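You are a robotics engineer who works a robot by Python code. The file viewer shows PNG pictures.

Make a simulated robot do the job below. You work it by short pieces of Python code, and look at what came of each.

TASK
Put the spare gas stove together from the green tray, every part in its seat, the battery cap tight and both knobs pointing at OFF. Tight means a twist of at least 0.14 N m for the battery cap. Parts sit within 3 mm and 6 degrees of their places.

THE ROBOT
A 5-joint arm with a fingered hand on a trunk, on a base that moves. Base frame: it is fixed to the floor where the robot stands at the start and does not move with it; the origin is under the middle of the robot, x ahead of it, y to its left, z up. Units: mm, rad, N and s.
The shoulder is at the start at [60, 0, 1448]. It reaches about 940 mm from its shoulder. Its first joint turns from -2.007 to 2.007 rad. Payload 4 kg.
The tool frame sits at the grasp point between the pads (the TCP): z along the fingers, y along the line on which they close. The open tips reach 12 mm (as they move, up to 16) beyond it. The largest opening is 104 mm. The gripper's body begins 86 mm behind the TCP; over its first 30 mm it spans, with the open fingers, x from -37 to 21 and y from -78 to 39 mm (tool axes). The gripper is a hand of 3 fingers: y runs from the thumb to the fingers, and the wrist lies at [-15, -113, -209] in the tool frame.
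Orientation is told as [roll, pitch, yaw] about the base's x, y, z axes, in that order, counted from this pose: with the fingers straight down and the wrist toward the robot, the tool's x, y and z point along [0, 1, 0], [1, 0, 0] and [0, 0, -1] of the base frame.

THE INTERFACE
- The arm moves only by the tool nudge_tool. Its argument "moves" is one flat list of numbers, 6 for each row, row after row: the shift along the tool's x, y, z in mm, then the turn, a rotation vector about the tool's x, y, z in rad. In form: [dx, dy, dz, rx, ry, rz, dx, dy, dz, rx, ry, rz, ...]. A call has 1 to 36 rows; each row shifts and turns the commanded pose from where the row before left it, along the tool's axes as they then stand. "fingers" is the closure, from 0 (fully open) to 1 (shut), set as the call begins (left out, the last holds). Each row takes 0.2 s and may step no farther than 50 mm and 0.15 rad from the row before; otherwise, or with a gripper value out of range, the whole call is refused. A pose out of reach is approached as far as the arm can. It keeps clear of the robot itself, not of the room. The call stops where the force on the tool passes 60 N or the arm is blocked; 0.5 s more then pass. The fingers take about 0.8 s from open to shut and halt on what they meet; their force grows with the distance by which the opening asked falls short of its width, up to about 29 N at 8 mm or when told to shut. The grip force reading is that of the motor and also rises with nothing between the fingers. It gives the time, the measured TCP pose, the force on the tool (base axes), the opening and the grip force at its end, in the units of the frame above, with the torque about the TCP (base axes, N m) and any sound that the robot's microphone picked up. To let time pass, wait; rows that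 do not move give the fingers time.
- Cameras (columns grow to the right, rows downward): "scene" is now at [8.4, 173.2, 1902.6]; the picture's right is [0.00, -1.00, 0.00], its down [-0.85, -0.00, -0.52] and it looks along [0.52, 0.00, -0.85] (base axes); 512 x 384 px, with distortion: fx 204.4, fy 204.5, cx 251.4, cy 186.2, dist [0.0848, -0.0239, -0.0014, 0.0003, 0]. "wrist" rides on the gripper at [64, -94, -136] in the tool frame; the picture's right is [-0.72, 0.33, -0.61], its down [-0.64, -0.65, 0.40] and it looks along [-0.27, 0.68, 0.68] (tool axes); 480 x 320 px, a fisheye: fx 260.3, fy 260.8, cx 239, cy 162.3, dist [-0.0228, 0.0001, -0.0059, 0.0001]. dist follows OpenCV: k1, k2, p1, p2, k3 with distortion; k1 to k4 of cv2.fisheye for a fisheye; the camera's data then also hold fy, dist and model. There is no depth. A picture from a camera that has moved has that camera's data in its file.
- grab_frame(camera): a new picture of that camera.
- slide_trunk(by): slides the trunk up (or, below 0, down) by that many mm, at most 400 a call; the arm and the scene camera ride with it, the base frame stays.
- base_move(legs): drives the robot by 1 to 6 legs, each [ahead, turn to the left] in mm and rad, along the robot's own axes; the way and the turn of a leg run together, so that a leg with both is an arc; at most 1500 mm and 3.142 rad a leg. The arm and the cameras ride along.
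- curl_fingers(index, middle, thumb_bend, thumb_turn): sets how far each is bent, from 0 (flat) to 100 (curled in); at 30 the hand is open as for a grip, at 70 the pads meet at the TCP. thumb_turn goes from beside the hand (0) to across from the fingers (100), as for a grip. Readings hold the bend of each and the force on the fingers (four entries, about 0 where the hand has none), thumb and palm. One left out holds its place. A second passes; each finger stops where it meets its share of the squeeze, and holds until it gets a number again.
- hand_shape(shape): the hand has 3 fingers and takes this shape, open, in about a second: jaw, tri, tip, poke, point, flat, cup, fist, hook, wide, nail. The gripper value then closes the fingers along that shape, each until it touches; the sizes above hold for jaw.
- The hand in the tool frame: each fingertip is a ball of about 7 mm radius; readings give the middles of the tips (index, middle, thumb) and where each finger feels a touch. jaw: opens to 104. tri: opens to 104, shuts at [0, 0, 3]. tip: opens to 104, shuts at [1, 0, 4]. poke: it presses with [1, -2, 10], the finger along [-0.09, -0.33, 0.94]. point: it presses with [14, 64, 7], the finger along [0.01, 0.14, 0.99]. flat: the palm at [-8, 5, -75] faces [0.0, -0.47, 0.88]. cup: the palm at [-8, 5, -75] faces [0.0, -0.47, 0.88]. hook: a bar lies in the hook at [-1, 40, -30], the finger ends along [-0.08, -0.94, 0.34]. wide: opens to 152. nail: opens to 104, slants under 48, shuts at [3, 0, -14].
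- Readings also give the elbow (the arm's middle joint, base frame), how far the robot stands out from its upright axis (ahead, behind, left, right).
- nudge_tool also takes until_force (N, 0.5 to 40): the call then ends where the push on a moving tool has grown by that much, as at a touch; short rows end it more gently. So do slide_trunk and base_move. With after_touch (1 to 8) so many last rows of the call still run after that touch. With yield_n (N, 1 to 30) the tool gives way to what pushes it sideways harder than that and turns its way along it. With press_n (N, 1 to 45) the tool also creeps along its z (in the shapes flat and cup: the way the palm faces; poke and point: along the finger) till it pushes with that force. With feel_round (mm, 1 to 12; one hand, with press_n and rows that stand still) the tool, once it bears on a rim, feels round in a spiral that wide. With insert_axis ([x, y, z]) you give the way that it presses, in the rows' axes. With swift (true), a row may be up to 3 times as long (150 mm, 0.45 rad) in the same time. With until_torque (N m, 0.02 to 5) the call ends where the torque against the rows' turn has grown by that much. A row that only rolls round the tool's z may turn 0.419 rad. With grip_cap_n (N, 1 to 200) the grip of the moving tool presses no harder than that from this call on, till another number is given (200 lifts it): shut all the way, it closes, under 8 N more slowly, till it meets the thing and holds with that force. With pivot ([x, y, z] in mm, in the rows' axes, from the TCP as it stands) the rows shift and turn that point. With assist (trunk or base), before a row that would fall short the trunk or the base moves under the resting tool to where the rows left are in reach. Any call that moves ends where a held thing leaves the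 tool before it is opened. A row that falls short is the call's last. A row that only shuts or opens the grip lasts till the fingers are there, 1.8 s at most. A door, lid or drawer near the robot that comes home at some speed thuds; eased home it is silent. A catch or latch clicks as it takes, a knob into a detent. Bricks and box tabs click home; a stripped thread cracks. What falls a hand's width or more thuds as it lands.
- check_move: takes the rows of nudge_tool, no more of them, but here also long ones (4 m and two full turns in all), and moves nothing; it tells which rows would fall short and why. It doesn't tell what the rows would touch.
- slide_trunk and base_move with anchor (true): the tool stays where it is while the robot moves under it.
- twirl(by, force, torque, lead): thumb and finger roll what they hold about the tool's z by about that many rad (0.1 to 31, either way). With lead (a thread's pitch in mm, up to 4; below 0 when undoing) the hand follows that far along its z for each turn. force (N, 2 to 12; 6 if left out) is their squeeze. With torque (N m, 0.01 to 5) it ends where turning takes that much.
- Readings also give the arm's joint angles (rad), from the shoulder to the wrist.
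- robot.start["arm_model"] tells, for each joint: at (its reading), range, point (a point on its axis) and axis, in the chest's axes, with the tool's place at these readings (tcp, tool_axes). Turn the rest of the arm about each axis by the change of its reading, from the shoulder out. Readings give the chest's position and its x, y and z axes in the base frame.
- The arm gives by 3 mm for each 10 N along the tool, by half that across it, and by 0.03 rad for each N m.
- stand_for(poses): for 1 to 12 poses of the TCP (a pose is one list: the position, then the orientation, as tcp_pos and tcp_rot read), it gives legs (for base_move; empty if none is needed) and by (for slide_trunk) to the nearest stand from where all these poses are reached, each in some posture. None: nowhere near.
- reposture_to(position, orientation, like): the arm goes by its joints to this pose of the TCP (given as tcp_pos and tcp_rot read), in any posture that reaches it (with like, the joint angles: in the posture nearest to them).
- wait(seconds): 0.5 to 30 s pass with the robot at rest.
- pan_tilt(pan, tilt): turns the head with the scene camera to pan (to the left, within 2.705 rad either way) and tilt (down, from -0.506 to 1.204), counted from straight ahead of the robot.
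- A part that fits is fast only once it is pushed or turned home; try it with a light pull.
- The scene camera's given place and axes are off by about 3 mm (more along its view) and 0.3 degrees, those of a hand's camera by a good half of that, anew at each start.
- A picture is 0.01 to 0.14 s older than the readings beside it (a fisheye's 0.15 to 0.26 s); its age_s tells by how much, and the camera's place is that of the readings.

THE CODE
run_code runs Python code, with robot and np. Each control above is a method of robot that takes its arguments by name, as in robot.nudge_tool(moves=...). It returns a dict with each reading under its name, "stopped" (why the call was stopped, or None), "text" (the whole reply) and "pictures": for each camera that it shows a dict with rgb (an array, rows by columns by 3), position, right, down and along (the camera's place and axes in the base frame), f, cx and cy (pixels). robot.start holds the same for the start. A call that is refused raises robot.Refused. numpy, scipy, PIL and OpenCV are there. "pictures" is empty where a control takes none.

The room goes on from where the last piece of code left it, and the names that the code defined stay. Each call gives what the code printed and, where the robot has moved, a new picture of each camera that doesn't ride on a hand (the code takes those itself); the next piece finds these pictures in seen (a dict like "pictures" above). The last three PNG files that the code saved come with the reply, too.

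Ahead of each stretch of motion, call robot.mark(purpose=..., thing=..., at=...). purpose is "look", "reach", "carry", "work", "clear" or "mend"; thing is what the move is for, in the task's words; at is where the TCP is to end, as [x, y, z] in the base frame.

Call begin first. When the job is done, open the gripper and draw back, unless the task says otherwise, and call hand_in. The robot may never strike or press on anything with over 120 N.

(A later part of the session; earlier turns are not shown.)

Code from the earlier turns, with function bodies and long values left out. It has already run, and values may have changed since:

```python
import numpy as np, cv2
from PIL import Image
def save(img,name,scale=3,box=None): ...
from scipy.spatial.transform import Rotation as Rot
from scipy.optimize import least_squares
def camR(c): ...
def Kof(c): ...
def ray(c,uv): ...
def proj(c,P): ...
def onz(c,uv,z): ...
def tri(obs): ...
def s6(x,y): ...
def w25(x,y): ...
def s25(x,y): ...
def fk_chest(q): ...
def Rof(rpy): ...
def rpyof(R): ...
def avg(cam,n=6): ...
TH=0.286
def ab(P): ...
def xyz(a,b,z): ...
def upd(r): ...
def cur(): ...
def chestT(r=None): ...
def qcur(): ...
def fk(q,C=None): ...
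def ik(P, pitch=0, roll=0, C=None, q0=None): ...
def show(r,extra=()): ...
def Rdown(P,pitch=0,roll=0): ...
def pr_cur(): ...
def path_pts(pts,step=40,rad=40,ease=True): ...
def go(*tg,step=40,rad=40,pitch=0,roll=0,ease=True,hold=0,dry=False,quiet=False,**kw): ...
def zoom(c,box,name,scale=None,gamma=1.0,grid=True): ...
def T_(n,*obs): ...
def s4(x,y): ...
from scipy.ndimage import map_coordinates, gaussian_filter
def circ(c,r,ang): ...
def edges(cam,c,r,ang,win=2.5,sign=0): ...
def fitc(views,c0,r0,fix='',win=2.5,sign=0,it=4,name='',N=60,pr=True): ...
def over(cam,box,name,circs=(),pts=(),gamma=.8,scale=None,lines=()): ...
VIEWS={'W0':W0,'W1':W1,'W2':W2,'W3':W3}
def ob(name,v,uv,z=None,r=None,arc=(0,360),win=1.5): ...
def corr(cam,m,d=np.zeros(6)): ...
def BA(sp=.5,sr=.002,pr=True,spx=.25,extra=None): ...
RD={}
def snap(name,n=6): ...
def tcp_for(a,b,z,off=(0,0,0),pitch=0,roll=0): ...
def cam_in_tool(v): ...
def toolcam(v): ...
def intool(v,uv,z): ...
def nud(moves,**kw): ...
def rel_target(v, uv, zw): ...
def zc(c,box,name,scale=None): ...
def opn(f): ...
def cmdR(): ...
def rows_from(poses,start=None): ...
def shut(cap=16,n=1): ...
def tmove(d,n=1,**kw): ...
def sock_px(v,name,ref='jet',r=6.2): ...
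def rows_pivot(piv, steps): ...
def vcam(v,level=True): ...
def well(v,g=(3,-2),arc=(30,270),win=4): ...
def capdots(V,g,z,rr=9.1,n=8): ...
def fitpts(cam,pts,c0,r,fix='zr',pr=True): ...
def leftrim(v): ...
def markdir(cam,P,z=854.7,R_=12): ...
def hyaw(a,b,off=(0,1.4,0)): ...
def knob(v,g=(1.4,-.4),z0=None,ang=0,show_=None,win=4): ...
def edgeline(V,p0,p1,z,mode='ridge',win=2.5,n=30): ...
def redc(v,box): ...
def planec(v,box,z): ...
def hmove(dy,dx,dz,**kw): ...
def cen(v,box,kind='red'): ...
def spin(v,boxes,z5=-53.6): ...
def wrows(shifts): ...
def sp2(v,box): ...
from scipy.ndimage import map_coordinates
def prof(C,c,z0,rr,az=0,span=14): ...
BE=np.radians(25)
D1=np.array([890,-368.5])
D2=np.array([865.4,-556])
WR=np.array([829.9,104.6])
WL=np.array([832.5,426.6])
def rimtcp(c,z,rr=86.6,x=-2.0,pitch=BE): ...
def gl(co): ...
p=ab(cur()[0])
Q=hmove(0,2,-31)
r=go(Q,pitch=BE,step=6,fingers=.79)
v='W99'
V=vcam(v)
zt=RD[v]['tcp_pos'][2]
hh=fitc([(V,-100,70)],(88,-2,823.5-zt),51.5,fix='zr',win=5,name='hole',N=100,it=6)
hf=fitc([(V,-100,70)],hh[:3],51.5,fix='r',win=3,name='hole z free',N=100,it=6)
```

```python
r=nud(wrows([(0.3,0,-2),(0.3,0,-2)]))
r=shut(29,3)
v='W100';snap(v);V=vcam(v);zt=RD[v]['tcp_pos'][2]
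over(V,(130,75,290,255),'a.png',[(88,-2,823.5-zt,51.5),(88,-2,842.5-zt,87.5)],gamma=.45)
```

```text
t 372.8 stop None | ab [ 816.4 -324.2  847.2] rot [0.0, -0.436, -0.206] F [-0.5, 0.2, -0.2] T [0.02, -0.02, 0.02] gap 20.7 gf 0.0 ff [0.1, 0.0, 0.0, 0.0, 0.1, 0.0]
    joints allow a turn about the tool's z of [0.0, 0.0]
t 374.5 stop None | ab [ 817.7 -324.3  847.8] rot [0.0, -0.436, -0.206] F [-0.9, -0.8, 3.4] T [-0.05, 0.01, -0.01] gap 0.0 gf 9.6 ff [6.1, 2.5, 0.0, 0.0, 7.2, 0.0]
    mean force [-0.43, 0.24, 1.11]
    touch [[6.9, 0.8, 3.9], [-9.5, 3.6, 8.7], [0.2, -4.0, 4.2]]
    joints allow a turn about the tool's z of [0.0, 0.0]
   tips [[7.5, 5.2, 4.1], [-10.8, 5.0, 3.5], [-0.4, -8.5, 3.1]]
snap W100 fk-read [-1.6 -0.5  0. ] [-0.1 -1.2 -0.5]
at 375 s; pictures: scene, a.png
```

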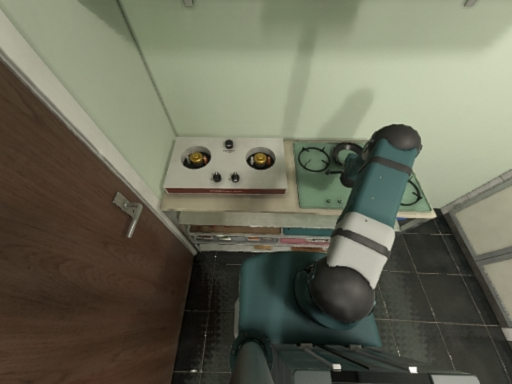

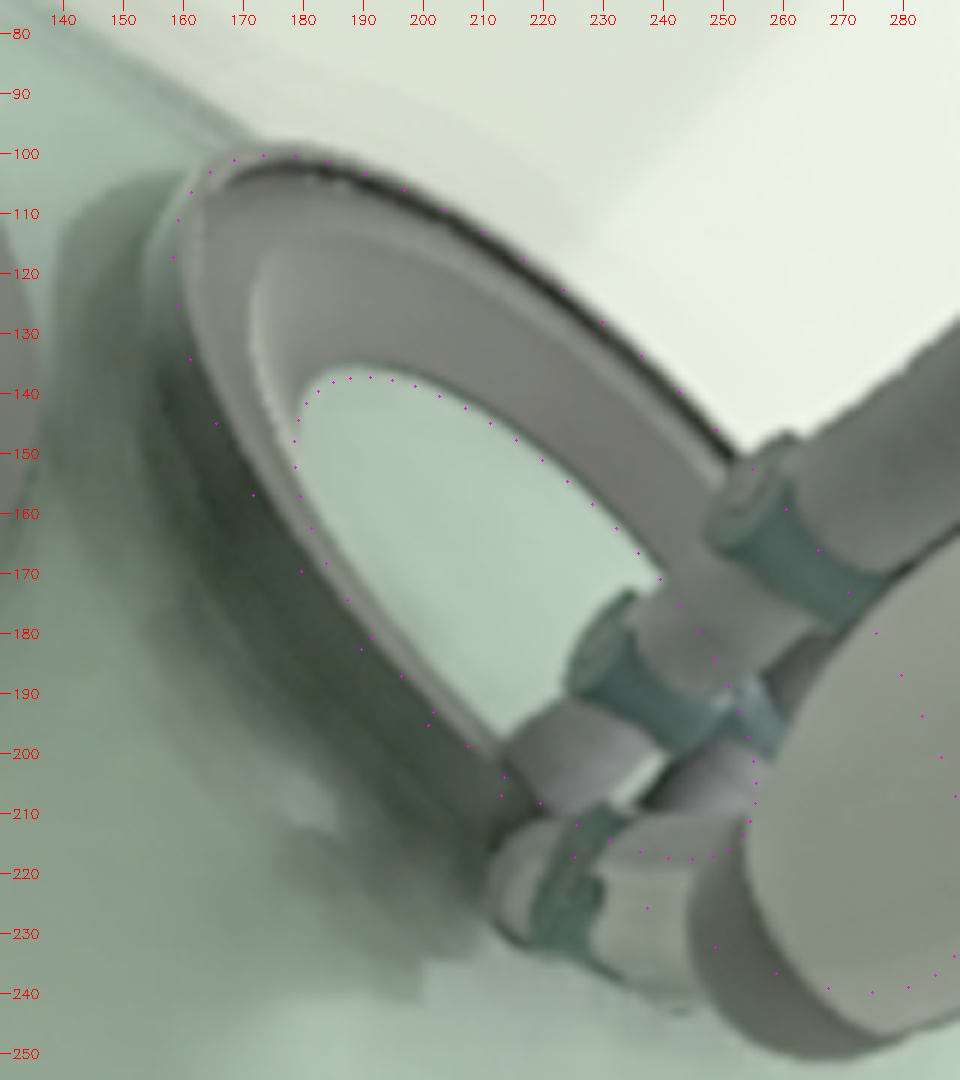

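```python
robot.mark(purpose='carry',thing='drip dish',at=[float(x) for x in rimtcp(WR,903)])
r=nud(wrows([(0,0,2),(0,0,3),(0,0,4),(0,0,3),(0,0,0),(0,0,0),(0,0,0)]));print(r['fingertips'],r['bend'])
v='W101';snap(v);V=vcam(v);zt=RD[v]['tcp_pos'][2]
over(V,(120,75,290,255),'a.png',[(88,-2,-22.5,51.5),(88,-2,-3.5,87.5)],gamma=.45)
```

```text
t 376.4 stop None | ab [ 816.9 -325.1  859.9] rot [0.002, -0.436, -0.206] F [0.0, -0.7, 0.0] T [0.0, 0.0, 0.02] gap 0.2 gf 24.7 ff [0.0, 0.0, 0.0, 0.1, 0.1, 0.1]
    mean force [-0.05, -0.17, -0.32]
    joints allow a turn about the tool's z of [0.0, 0.0]
[[5.2, -1.9, 2.2], [-10.5, 5.2, 2.6], [-1.9, 1.0, -0.3]] [72.0, 71.0, 74.0, 100.0]
snap W101 fk-read [-1.1  2.2 -2. ] [ 0.   0.1 -0.2]
at 376 s; pictures: scene, a.png
```

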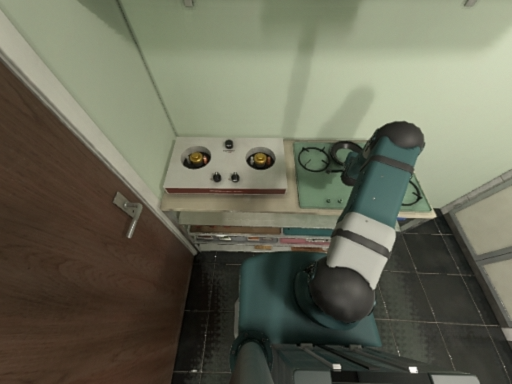

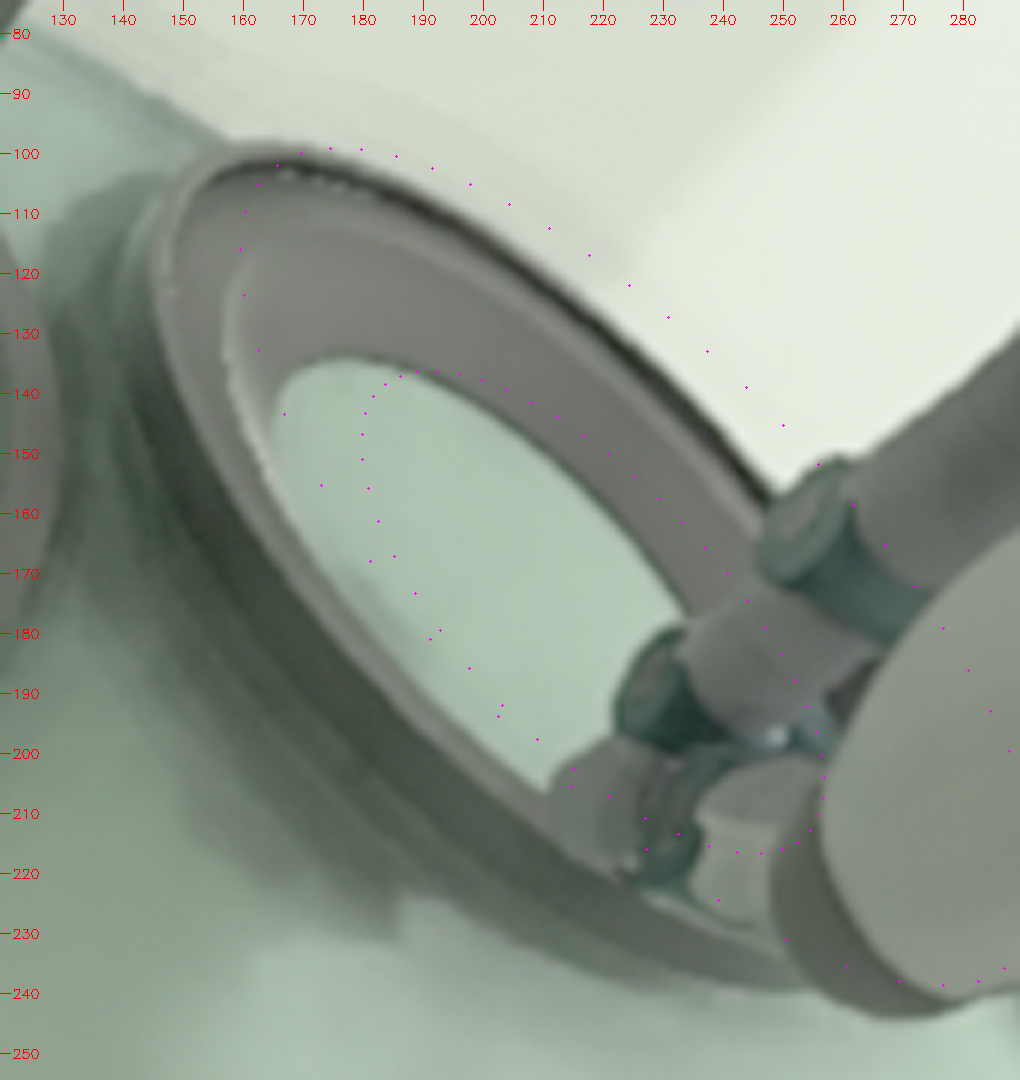

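```python
def dish(v,g,arc=(-60,80),z=None,win=5,show_=None,box=(100,60,300,280)):
    V=vcam(v);zt=RD[v]['tcp_pos'][2];z=823.5-zt if z is None else z
    a=fitc([(V,*arc)],(g[0],g[1],z),51.5,fix='zr',win=win,name='hole',N=100,it=6)
    b=fitc([(V,*arc)],a[:3],51.5,fix='r',win=2.5,name='hole z free',N=100,it=6)
    if show_: over(V,box,show_,[b,(b[0],b[1],b[2]+19,87.5),(b[0],b[1],b[2]+11,87.5),(b[0],b[1],b[2]+14.3,71)],gamma=.45)
    return a,b
a_,b_=dish('W101',(86,3),arc=(-30,80),show_='a.png')
def h2w(v,y,x):
    p=ab(np.array(RD[v]['tcp_pos']));yw=RD[v]['tcp_rot'][2]-TH
    return p[:2]+np.array([np.cos(yw)*y-np.sin(yw)*x,np.sin(yw)*y+np.cos(yw)*x])
print(h2w('W101',a_[0],a_[1]),h2w('W101',b_[0],b_[1]))
B45=np.radians(45)
for c_,z in ((D1,842),(D2,842),(WR,915),(WR,985),(WL,915),(WL,985)):
    Q=rimtcp(c_,z,pitch=B45);q,T_,e=ik(Q,B45);print(ab(Q).round(1),q.round(2),round(e,2),'wrist',ab(T_[:3,3]+T_[:3,:3]@np.array([-15,-113,-209.])).round(0))
```

```text
hole [ 98.47   9.86 -36.4   51.5 ] n 100 mad 0.12
hole z free [ 92.39  10.26 -33.89  51.5 ] n 100 mad 0.01
[ 908.324 -362.88 ] [ 903.159 -359.659]
[ 814.7 -325.6  842. ] [ 0.5   1.4   1.57 -1.26  0.  ] 0.0 wrist [ 607. -231.  910.]
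[ 800.9 -498.2  842. ] [ 0.71  1.51  1.21 -1.    0.  ] 0.0 wrist [ 618. -362.  910.]
[744.4  90.7 915. ] [-0.18  1.15  2.15 -1.59  0.  ] 0.0 wrist [523.  34. 983.]
[744.4  90.7 985. ] [-0.18  0.92  2.29 -1.5   0.  ] 0.0 wrist [ 523.   34. 1053.]
[760.7 378.2 915. ] [-0.61  1.2   1.72 -1.21  0.  ] 0.0 wrist [583. 234. 983.]
[760.7 378.2 985. ] [-0.61  1.01  1.85 -1.14  0.  ] 0.0 wrist [ 583.  234. 1053.]
at 376 s; pictures: a.png
```

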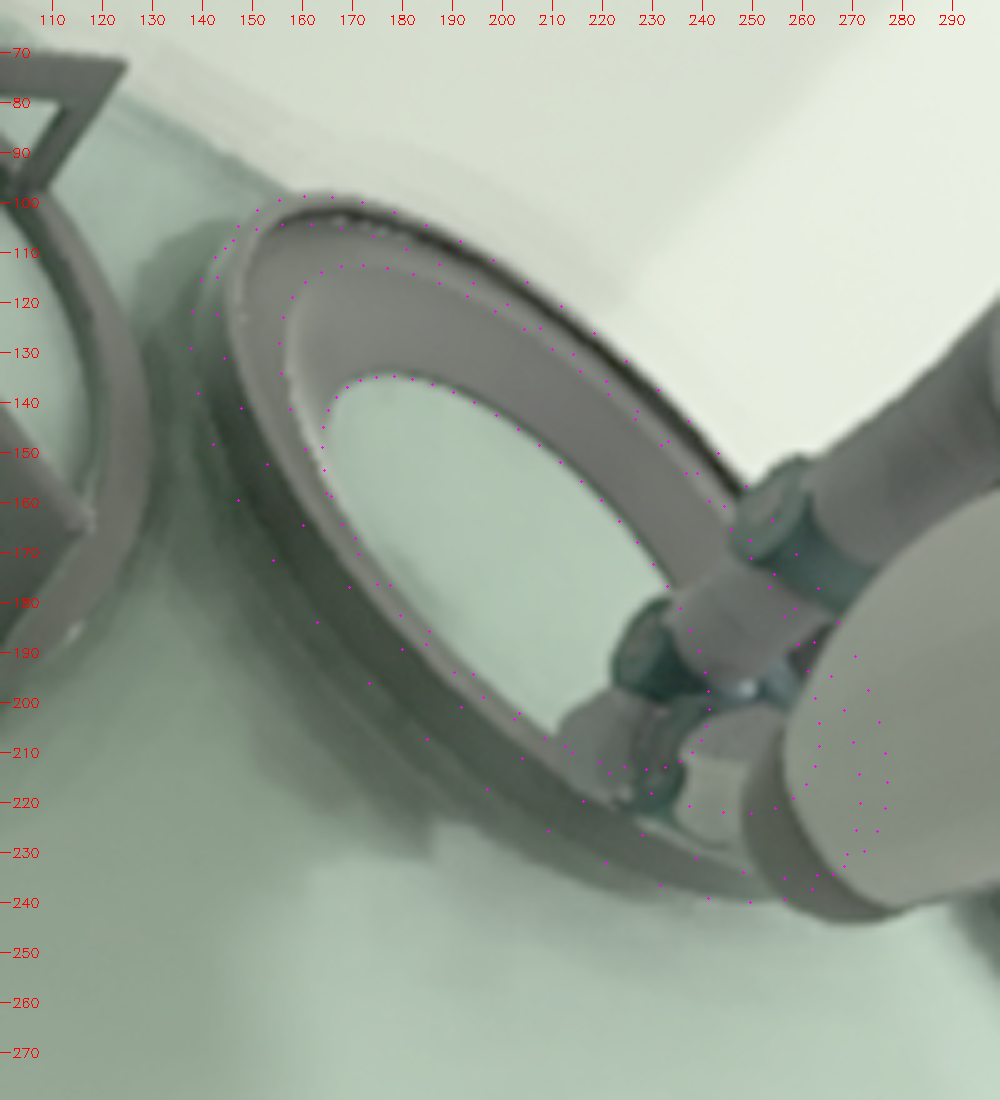

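```python
D1=np.array([903.,-360.])
Q=rimtcp(D1,852,rr=92,pitch=B45)
robot.mark(purpose='mend',thing='drip dish',at=[float(x) for x in rimtcp(D1,842,rr=86,pitch=B45)])
p=cur()[0]
r=go((p+Q)/2+[0,0,8],Q,pitch=B45,step=4,rad=5,fingers=.85);print(r['fingertips'])
v='W102';snap(v);save(VIEWS[v]['rgb'],'b.png',2)
V=vcam(v);zt=RD[v]['tcp_pos'][2]
over(V,(100,100,300,300),'a.png',[(92,-2,823.5-zt,51.5),(92,-2,842.5-zt,87.5),(92,-2,834.5-zt,87.5)],gamma=.45)
```

```text
t 378.3 stop None | ab [ 821.7 -314.8  851.7] rot [-0.002, -0.785, -0.188] F [0.3, 0.5, 1.7] T [-0.03, -0.02, -0.01] gap 16.7 gf 0.0 ff [0.0, 0.0, 0.0, 0.0, 0.0, 0.0]
    joints allow a turn about the tool's z of [0.0, 0.0]
   err [-0.8  1.  -0.3]
[[5.8, 15.1, 4.4], [-11.0, 15.7, 4.0], [0.8, -16.2, 3.1]]
snap W102 fk-read [ 0.  1. -1.] [-0.5  0.1  1.2]
at 378 s; pictures: scene, b.png, a.png
```

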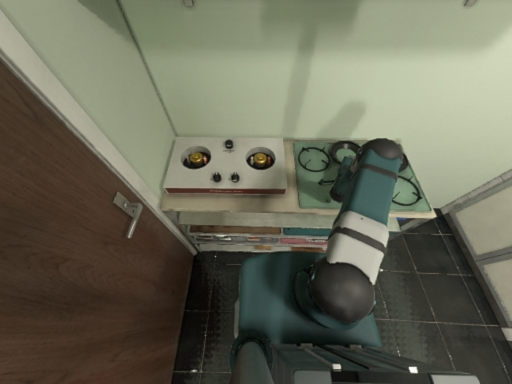

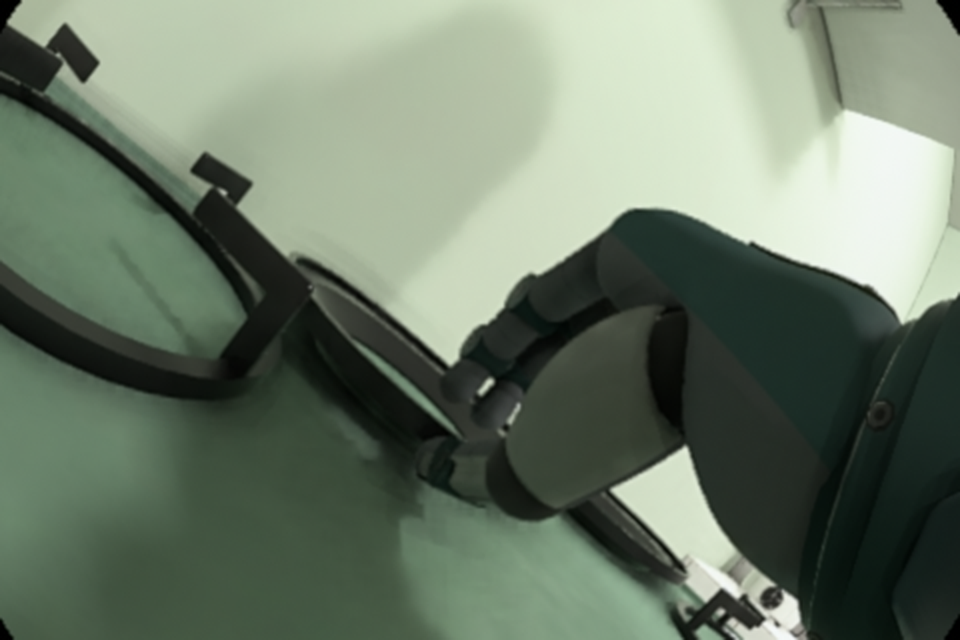

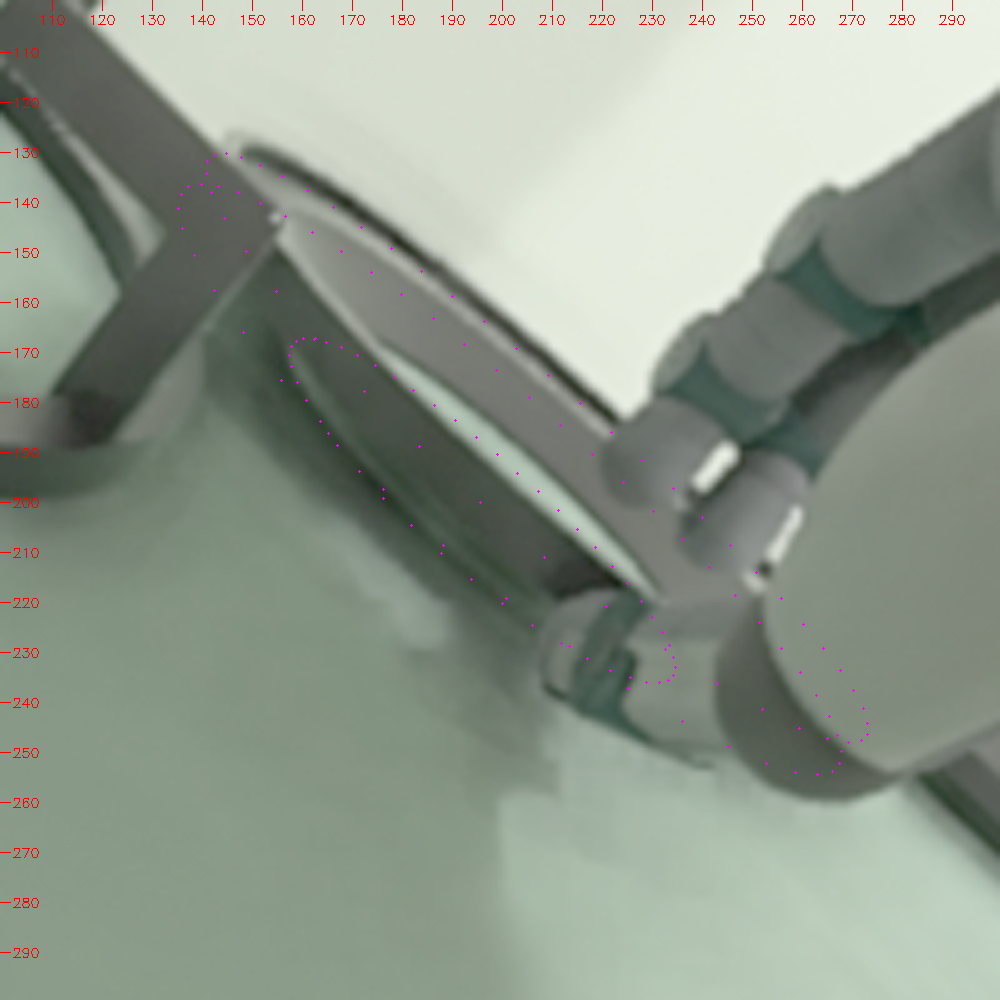

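```python
def dishfit(v,g,specs,fix='',win=3,tilt=False,pr=True,show_=None,box=(120,100,300,280)):
    # g=(y,x,z of the hole, pitch, roll); specs: (r,dz,a0,a1,sign)
    V=vcam(v);x=np.array(list(g)+[0,0][:5-len(g)],float);free=[i for i,k in enumerate('yxzpq') if k not in fix and (tilt or i<3)]
    def P3(x,r,dz,an):
        L=np.c_[r*np.cos(an),r*np.sin(an),np.full(len(an),dz)]
        L=L@Rot.from_rotvec([x[4],-x[3],0]).as_matrix().T+x[:3]
        return np.array([xyz(*l) for l in L])
    gi=gaussian_filter(V['rgb'].astype(float).mean(2)**.6,.6)
    for k in range(6):
        E=[];ww=max(1.2,win*.75**k);s=np.arange(-ww,ww+.01,.1)
        for r_,dz,a0,a1,sg in specs:
            an=np.radians(np.linspace(a0,a1,max(8,int(abs(a1-a0)/3))));p=proj(V,P3(x,r_,dz,an));t=proj(V,P3(x,r_,dz,an+.01))-p;t/=np.linalg.norm(t,axis=1)[:,None]
            n=np.c_[t[:,1],-t[:,0]];n*=np.sign(((proj(V,P3(x,r_+1,dz,an))-p)*n).sum(1))[:,None]
            q=p[:,None]+n[:,None]*s[None,:,None];d=np.gradient(map_coordinates(gi,[q[...,1],q[...,0]],order=3),axis=1)
            d=np.abs(d) if sg==0 else d*sg
            E.append((r_,dz,an,q[np.arange(len(an)),d.argmax(1)],n))
        def res(y):
            z=x.copy();z[free]=y;return np.concatenate([((proj(V,P3(z,r_,dz,an))-p)*n).sum(1) for r_,dz,an,p,n in E])
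        so=least_squares(res,x[free],loss='cauchy',f_scale=.3,x_scale=np.array([1,1,1,.01,.01])[free]);x[free]=so.x
    if pr: print('dish',x[:3].round(2),'tilt',np.degrees(x[3:]).round(1),'mad',np.median(abs(so.fun)).round(2))
    if show_:
        im,sc=zoom(V,box,None,None,.45);im=im.copy();an=np.linspace(0,2*np.pi,72,endpoint=False)
        for r_,dz in ((51.5,0),(87.5,19),(87.5,11)):
            for p in proj(V,P3(x,r_,dz,an)): cv2.circle(im,tuple(int(u) for u in (p-box[:2]+.5)*sc),1,(255,0,255),-1)
        for e in E:
            for p in e[3]: cv2.circle(im,tuple(int(u) for u in (p-box[:2]+.5)*sc),1,(0,255,255),-1)
        Image.fromarray(im).save(show_)
    return x
x=dishfit('W102',(92,-2,-24.5),[(51.5,0,-70,10,-1),(84,19,140,175,-1),(84,19,-20,45,1)],show_='a.png')
print(823.5-RD['W102']['tcp_pos'][2])
x=dishfit('W101',(92,10,-34),[(51.5,0,-30,80,-1),(84,19,-10,60,1),(87.5,19,95,160,-1)],show_='b.png')
```

```text
dish [ 83.88   1.89 -22.3 ] tilt [0. 0.] mad 0.1
-28.200000000000045
dish [ 99.32   9.49 -36.45] tilt [0. 0.] mad 0.2
at 378 s; pictures: a.png, b.png
```

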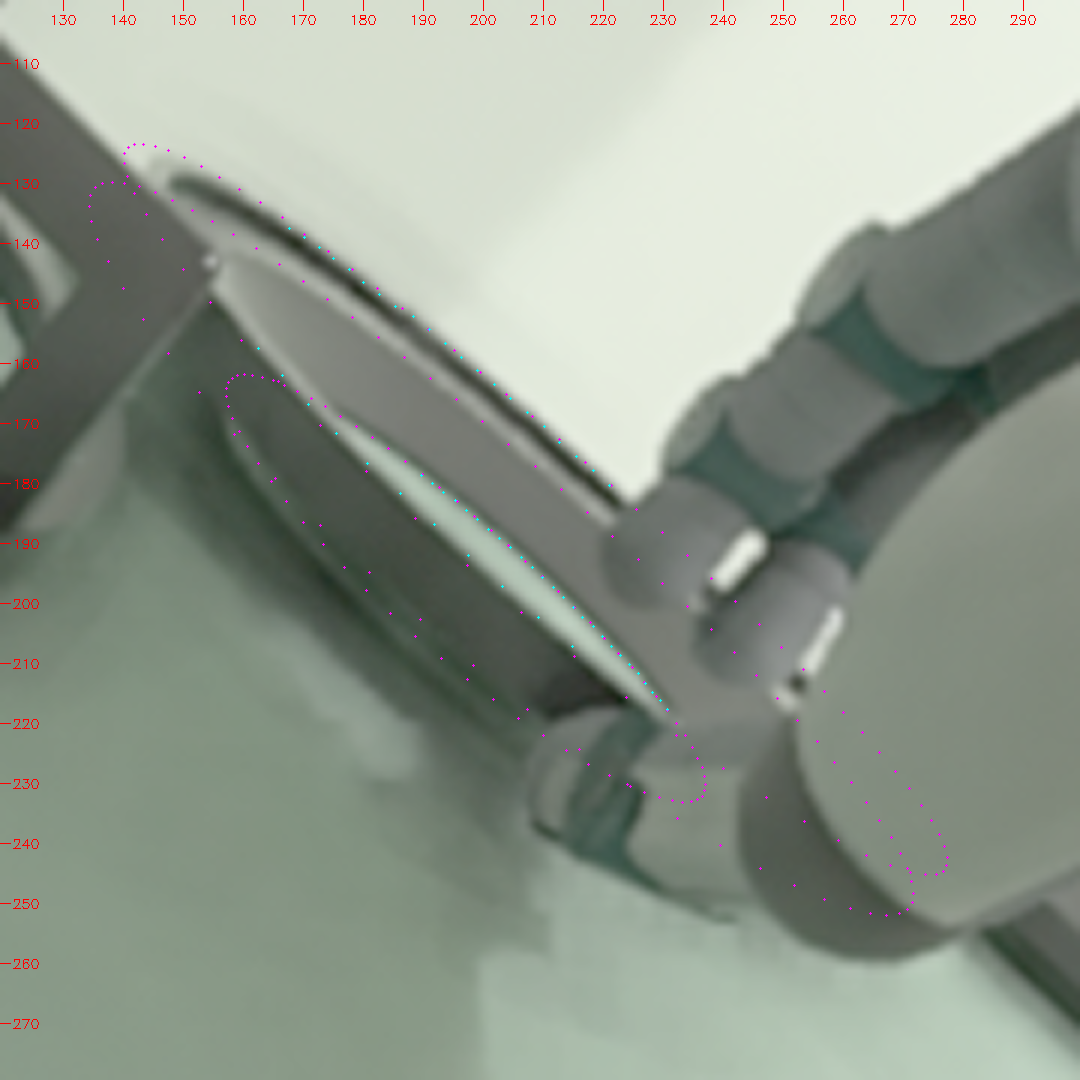

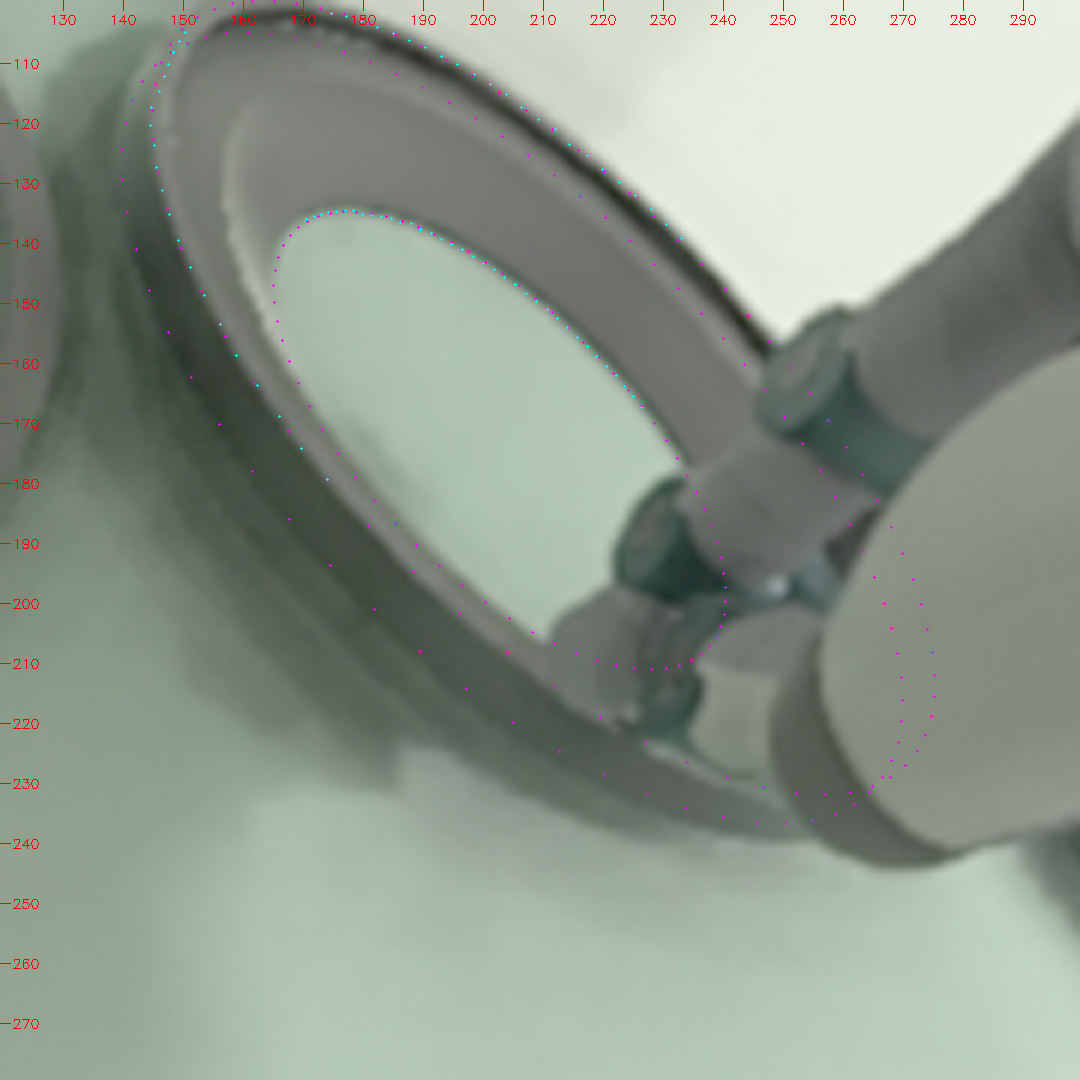

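```python
sp_=[(51.5,0,-70,10,-1),(84,19,140,175,-1),(84,19,-20,75,1)]
x=dishfit('W102',(99,-3.4,-24.5),sp_,fix='yx',win=4)
x=dishfit('W102',x,sp_,win=2,show_='a.png')
x2=dishfit('W102',x,sp_,win=2,tilt=True)
zoom(VIEWS['W102'],(135,115,235,235),'b.png',gamma=.4)
```

```text
dish [ 99.    -3.4  -25.13] tilt [0. 0.] mad 0.51
dish [ 84.42   1.17 -22.43] tilt [0. 0.] mad 0.1
dish [ 82.28   1.73 -22.07] tilt [-0.1 -0.1] mad 0.11
at 378 s; pictures: a.png, b.png
```

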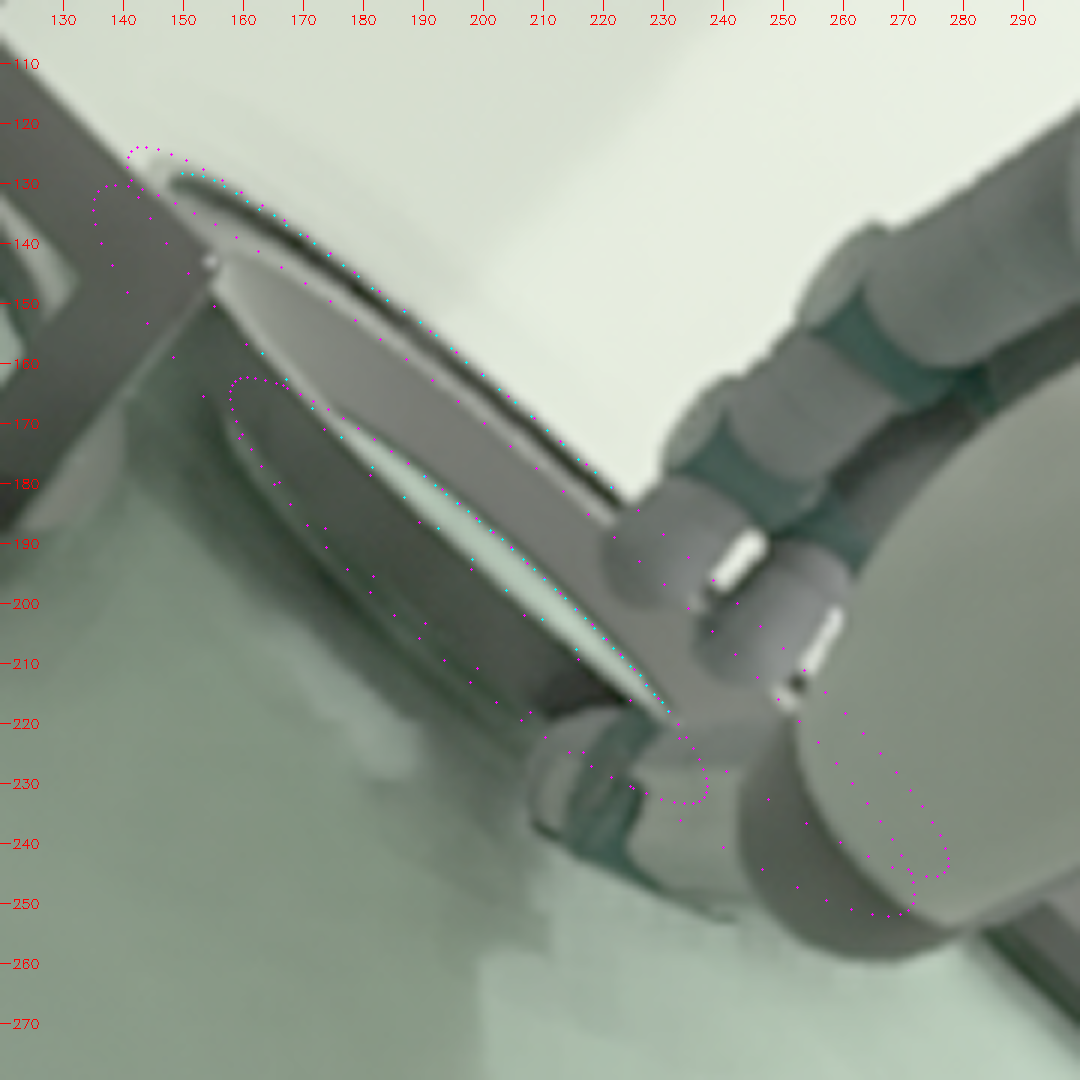

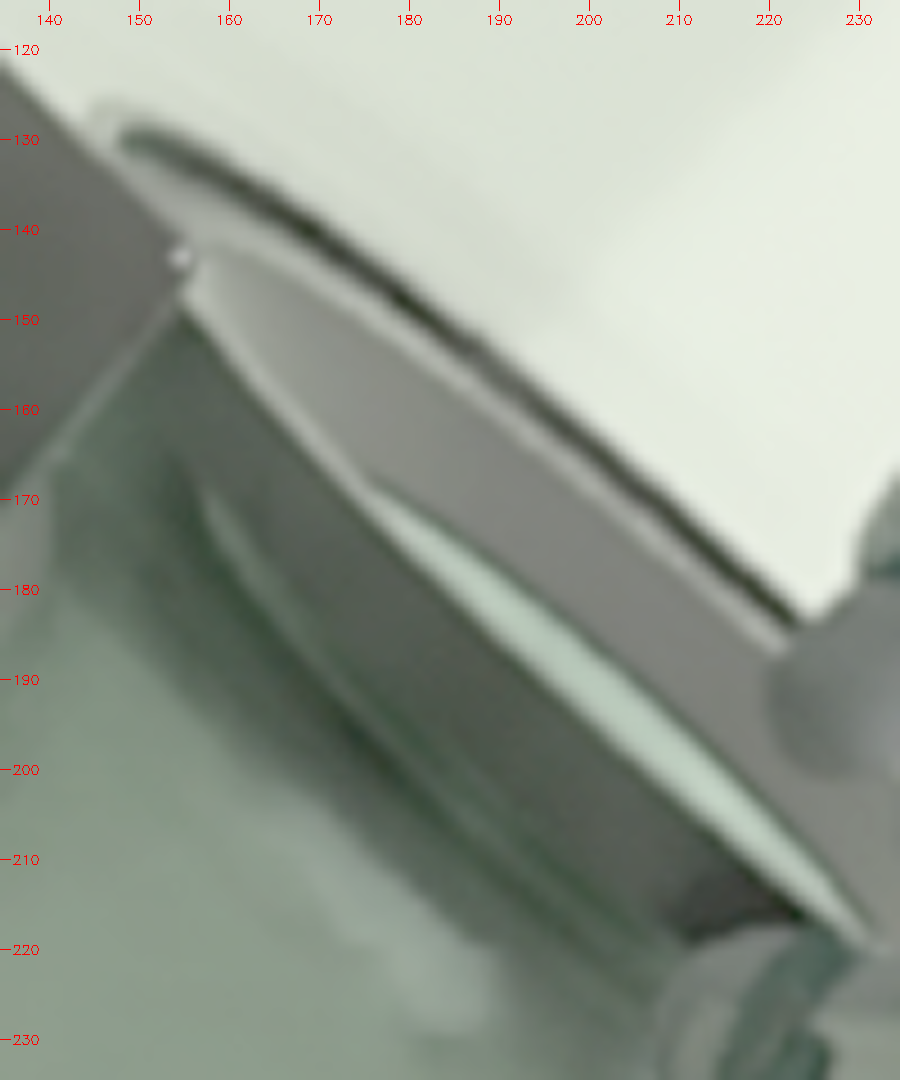

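```python
r=nud(wrows([(2,0,-1),(2,0,-1.5),(1.5,0,-1.5),(1,0,-1.5),(0.5,0,-1.5),(0,0,-1.5),(0,0,-1.5),(0,0,-1.5)]),fingers=.89,until_force=3);print(r['fingertips'],r['bend'])
v='W103';snap(v)
zoom(VIEWS[v],(135,115,285,265),'b.png',gamma=.4)
```

```text
t 380.4 stop stopped in row 8: the force on the tool changed by as much as was asked; the commanded pose now lies on the row's line, as far along as the tool got | ab [ 827.2 -320.   844.7] rot [-0.001, -0.784, -0.189] F [0.2, -1.3, 2.7] T [0.02, 0.03, 0.01] gap 11.1 gf 0.0 ff [0.0, 0.0, 0.0, 0.1, 2.2, 0.1]
    touch [None, None, [3.6, -14.8, 11.9]]
    joints allow a turn about the tool's z of [0.0, 0.0]
    stopped in row 8 the force on the tool changed by as much as was asked; the commanded pose now lies on the row's line, as far along as the tool got
[[6.3, 11.5, 3.8], [-11.0, 12.9, 4.0], [0.1, -11.6, 2.7]] [65.0, 66.0, 65.0, 100.0]
snap W103 fk-read [-0.3  1.7 -1.4] [-1.6 -1.8 -0.5]
at 380 s; pictures: scene, b.png
```

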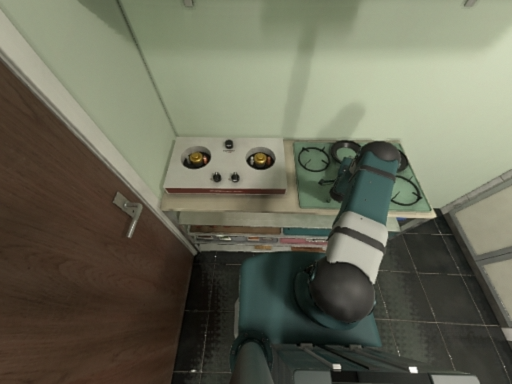

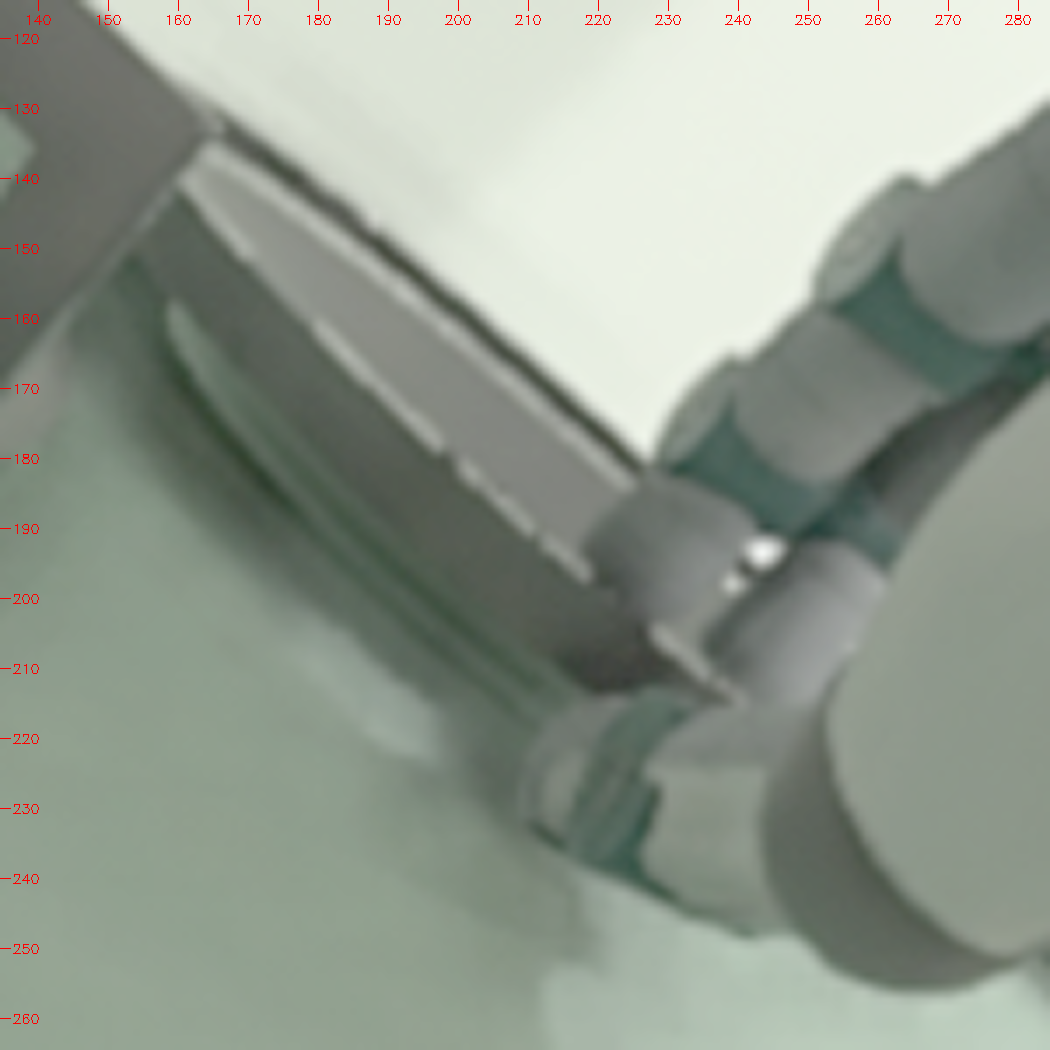

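```python
r=shut(29,4);print(r['bend'])
v='W104';snap(v)
zoom(VIEWS[v],(135,105,285,255),'b.png',gamma=.4)
```

```text
t 381.7 stop None | ab [ 828.3 -318.1  844.5] rot [-0.005, -0.786, -0.184] F [0.5, 0.9, -0.1] T [-0.03, 0.01, 0.03] gap 1.3 gf 29.1 ff [19.7, 11.0, 0.1, 0.1, 26.6, 0.0]
    mean force [0.05, 0.05, 1.02]
    touch [[7.1, 3.3, 2.8], [-11.5, 5.2, 4.6], [1.3, -1.6, 3.5]]
    joints allow a turn about the tool's z of [0.0, 0.0]
   tips [[6.2, 5.6, 4.1], [-11.5, 8.8, 4.1], [0.1, -5.7, 1.8]]
[70.0, 69.0, 69.0, 100.0]
snap W104 fk-read [-0.5  1.1 -1.3] [ 1.6 -0.3 -0.6]
at 382 s; pictures: scene, b.png
```

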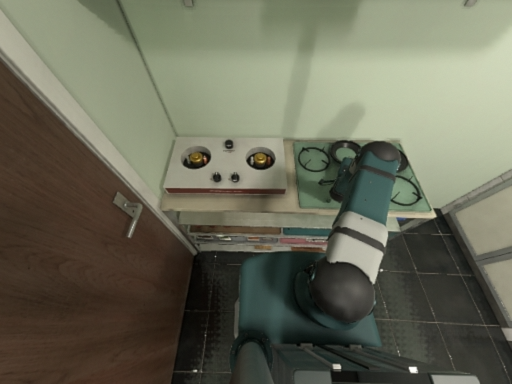

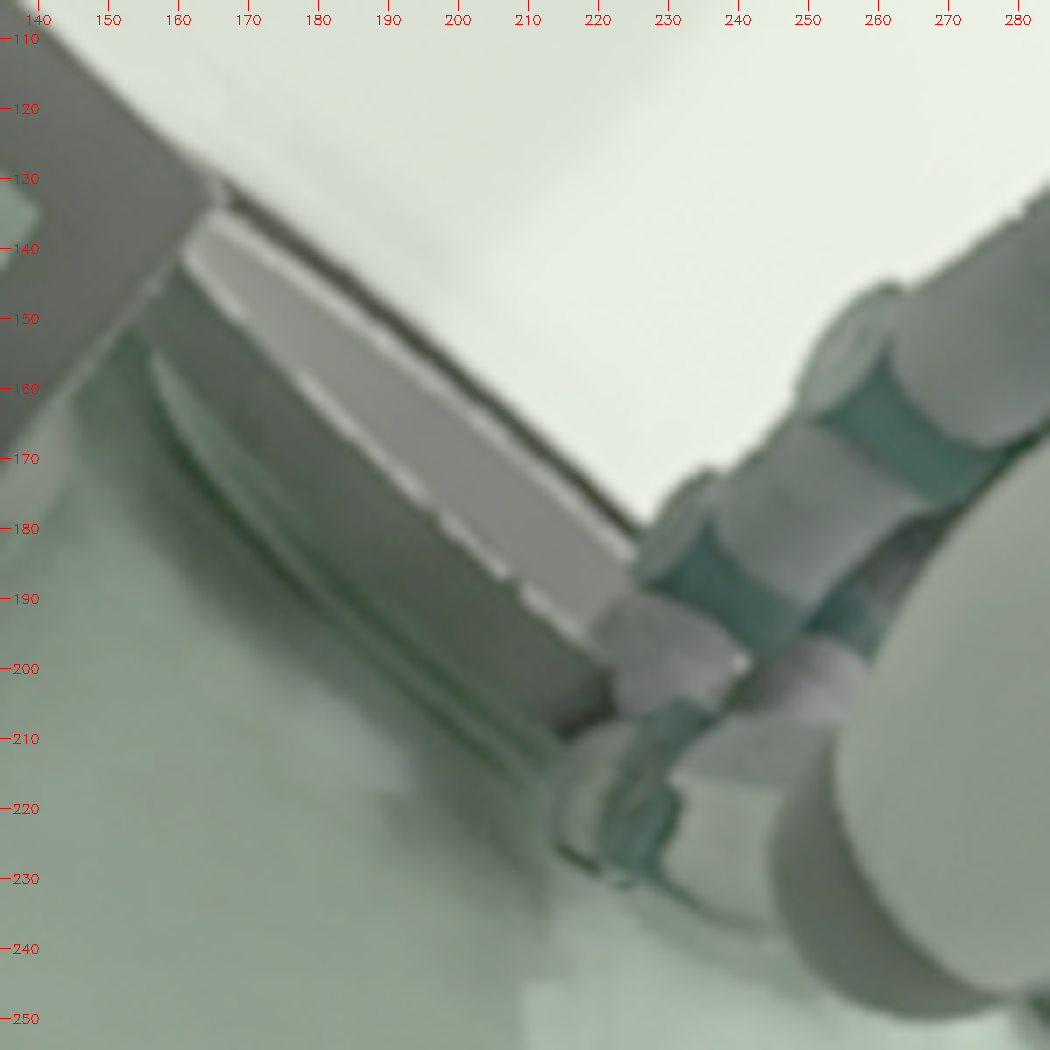

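```python
robot.mark(purpose='carry',thing='drip dish',at=[float(x) for x in rimtcp(WR,912,pitch=B45)])
r=nud(wrows([(-.3,0,1.5),(-.5,0,2.5),(-.7,0,3),(-.7,0,3),(-.5,0,2.5),(0,0,1.5),(0,0,0),(0,0,0),(0,0,0)]));print(r['fingertips'],r['bend'])
v='W105';snap(v)
zoom(VIEWS[v],(115,105,285,265),'b.png',gamma=.4)
```

```text
t 383.7 stop None | ab [ 825.8 -318.   856.8] rot [-0.002, -0.782, -0.19] F [0.0, 0.1, -1.4] T [0.03, 0.09, 0.01] gap 0.9 gf 29.0 ff [19.8, 9.5, 0.1, 0.1, 28.5, 0.1]
    mean force [0.38, -0.1, -1.59]
    touch [[7.3, 3.6, 2.2], [-11.9, 4.4, 2.9], [0.3, -2.6, 3.8]]
    joints allow a turn about the tool's z of [0.0, 0.0]
[[6.2, 5.6, 4.1], [-12.0, 9.2, 3.5], [0.1, -5.7, 1.8]] [70.0, 69.0, 69.0, 100.0]
snap W105 fk-read [-1.4  2.4 -1.1] [-0.3  1.3  3.3]
at 384 s; pictures: scene, b.png
```

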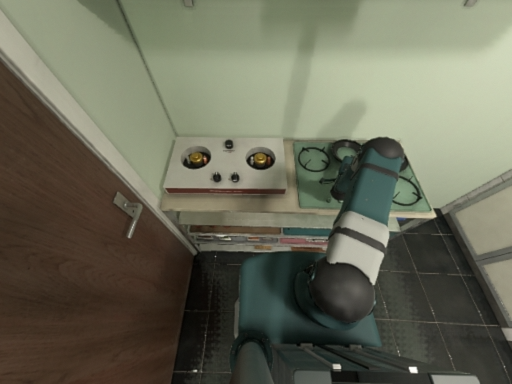

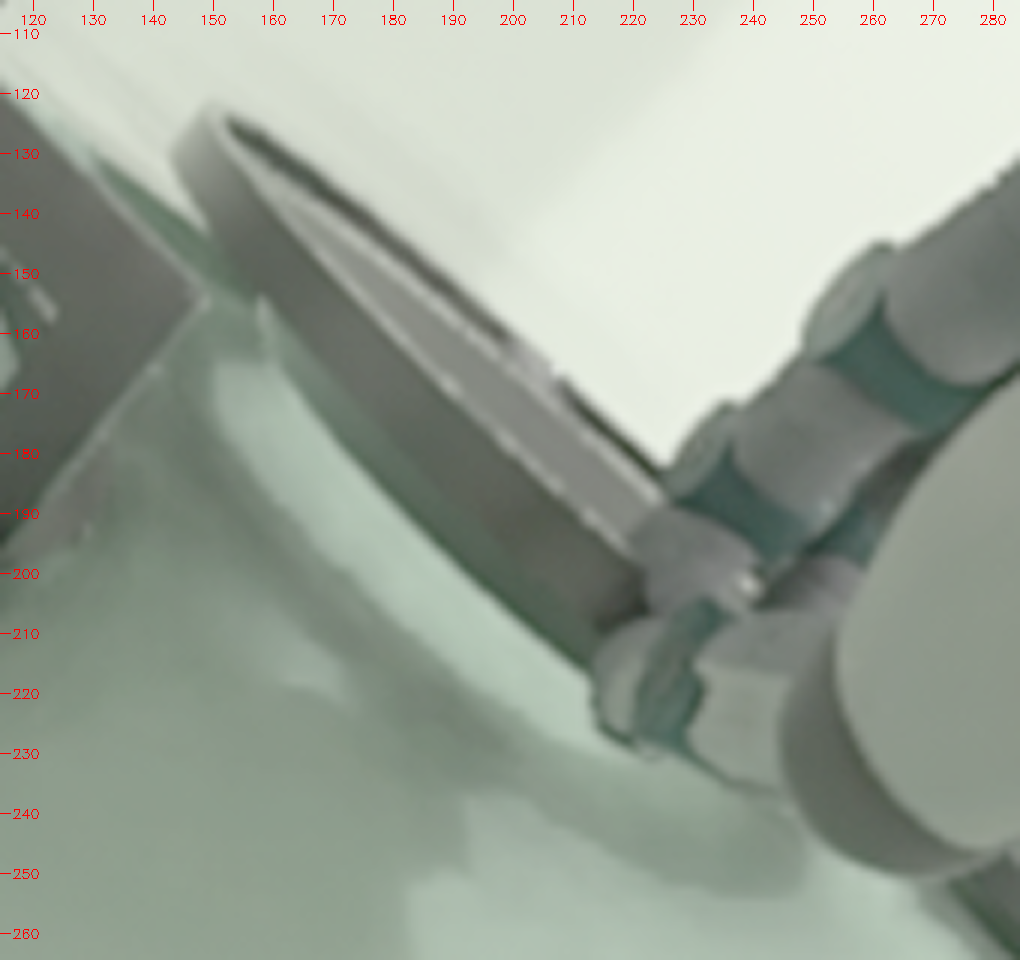

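```python
SPD=[(84,19,-10,20,1),(84,19,35,80,1),(87.5,19,100,170,-1),(87.5,11,75,115,1),(53,-.5,115,165,1)]
x5=dishfit('W105',(91,-2,-19,-.03,0),SPD,win=4,tilt=True,show_='a.png',box=(115,105,285,265))
r=nud(wrows([(-1,0,3),(-2,0,6),(-2,0,8),(-2,0,8),(-1,0,5),(0,0,2)]));print(r['fingertips'],r['bend'])
v='W106';snap(v)
x6=dishfit(v,x5,SPD,win=4,tilt=True,show_='b.png',box=(115,105,285,265))
```

```text
dish [ 75.1   -3.1  -17.18] tilt [-1.9  1.2] mad 0.12
t 385.2 stop None | ab [ 817.3 -313.7  889.4] rot [-0.002, -0.782, -0.19] F [-0.3, 0.0, -1.5] T [0.04, 0.1, -0.01] gap 1.3 gf 28.9 ff [19.3, 9.6, 0.0, 0.0, 28.1, 0.0]
    touch [[5.8, 2.3, 1.8], [-11.2, 4.6, 3.1], [0.2, -2.3, 3.5]]
    joints allow a turn about the tool's z of [0.0, 0.0]
[[6.2, 5.6, 4.1], [-10.5, 9.0, 3.1], [0.1, -5.7, 1.8]] [70.0, 69.0, 69.0, 100.0]
snap W106 fk-read [ 0.5  0.8 -1.3] [-0.5  0.3  1.3]
dish [ 73.98  -1.98 -17.21] tilt [-2.1  0.8] mad 0.21
at 385 s; pictures: scene, a.png, b.png
```

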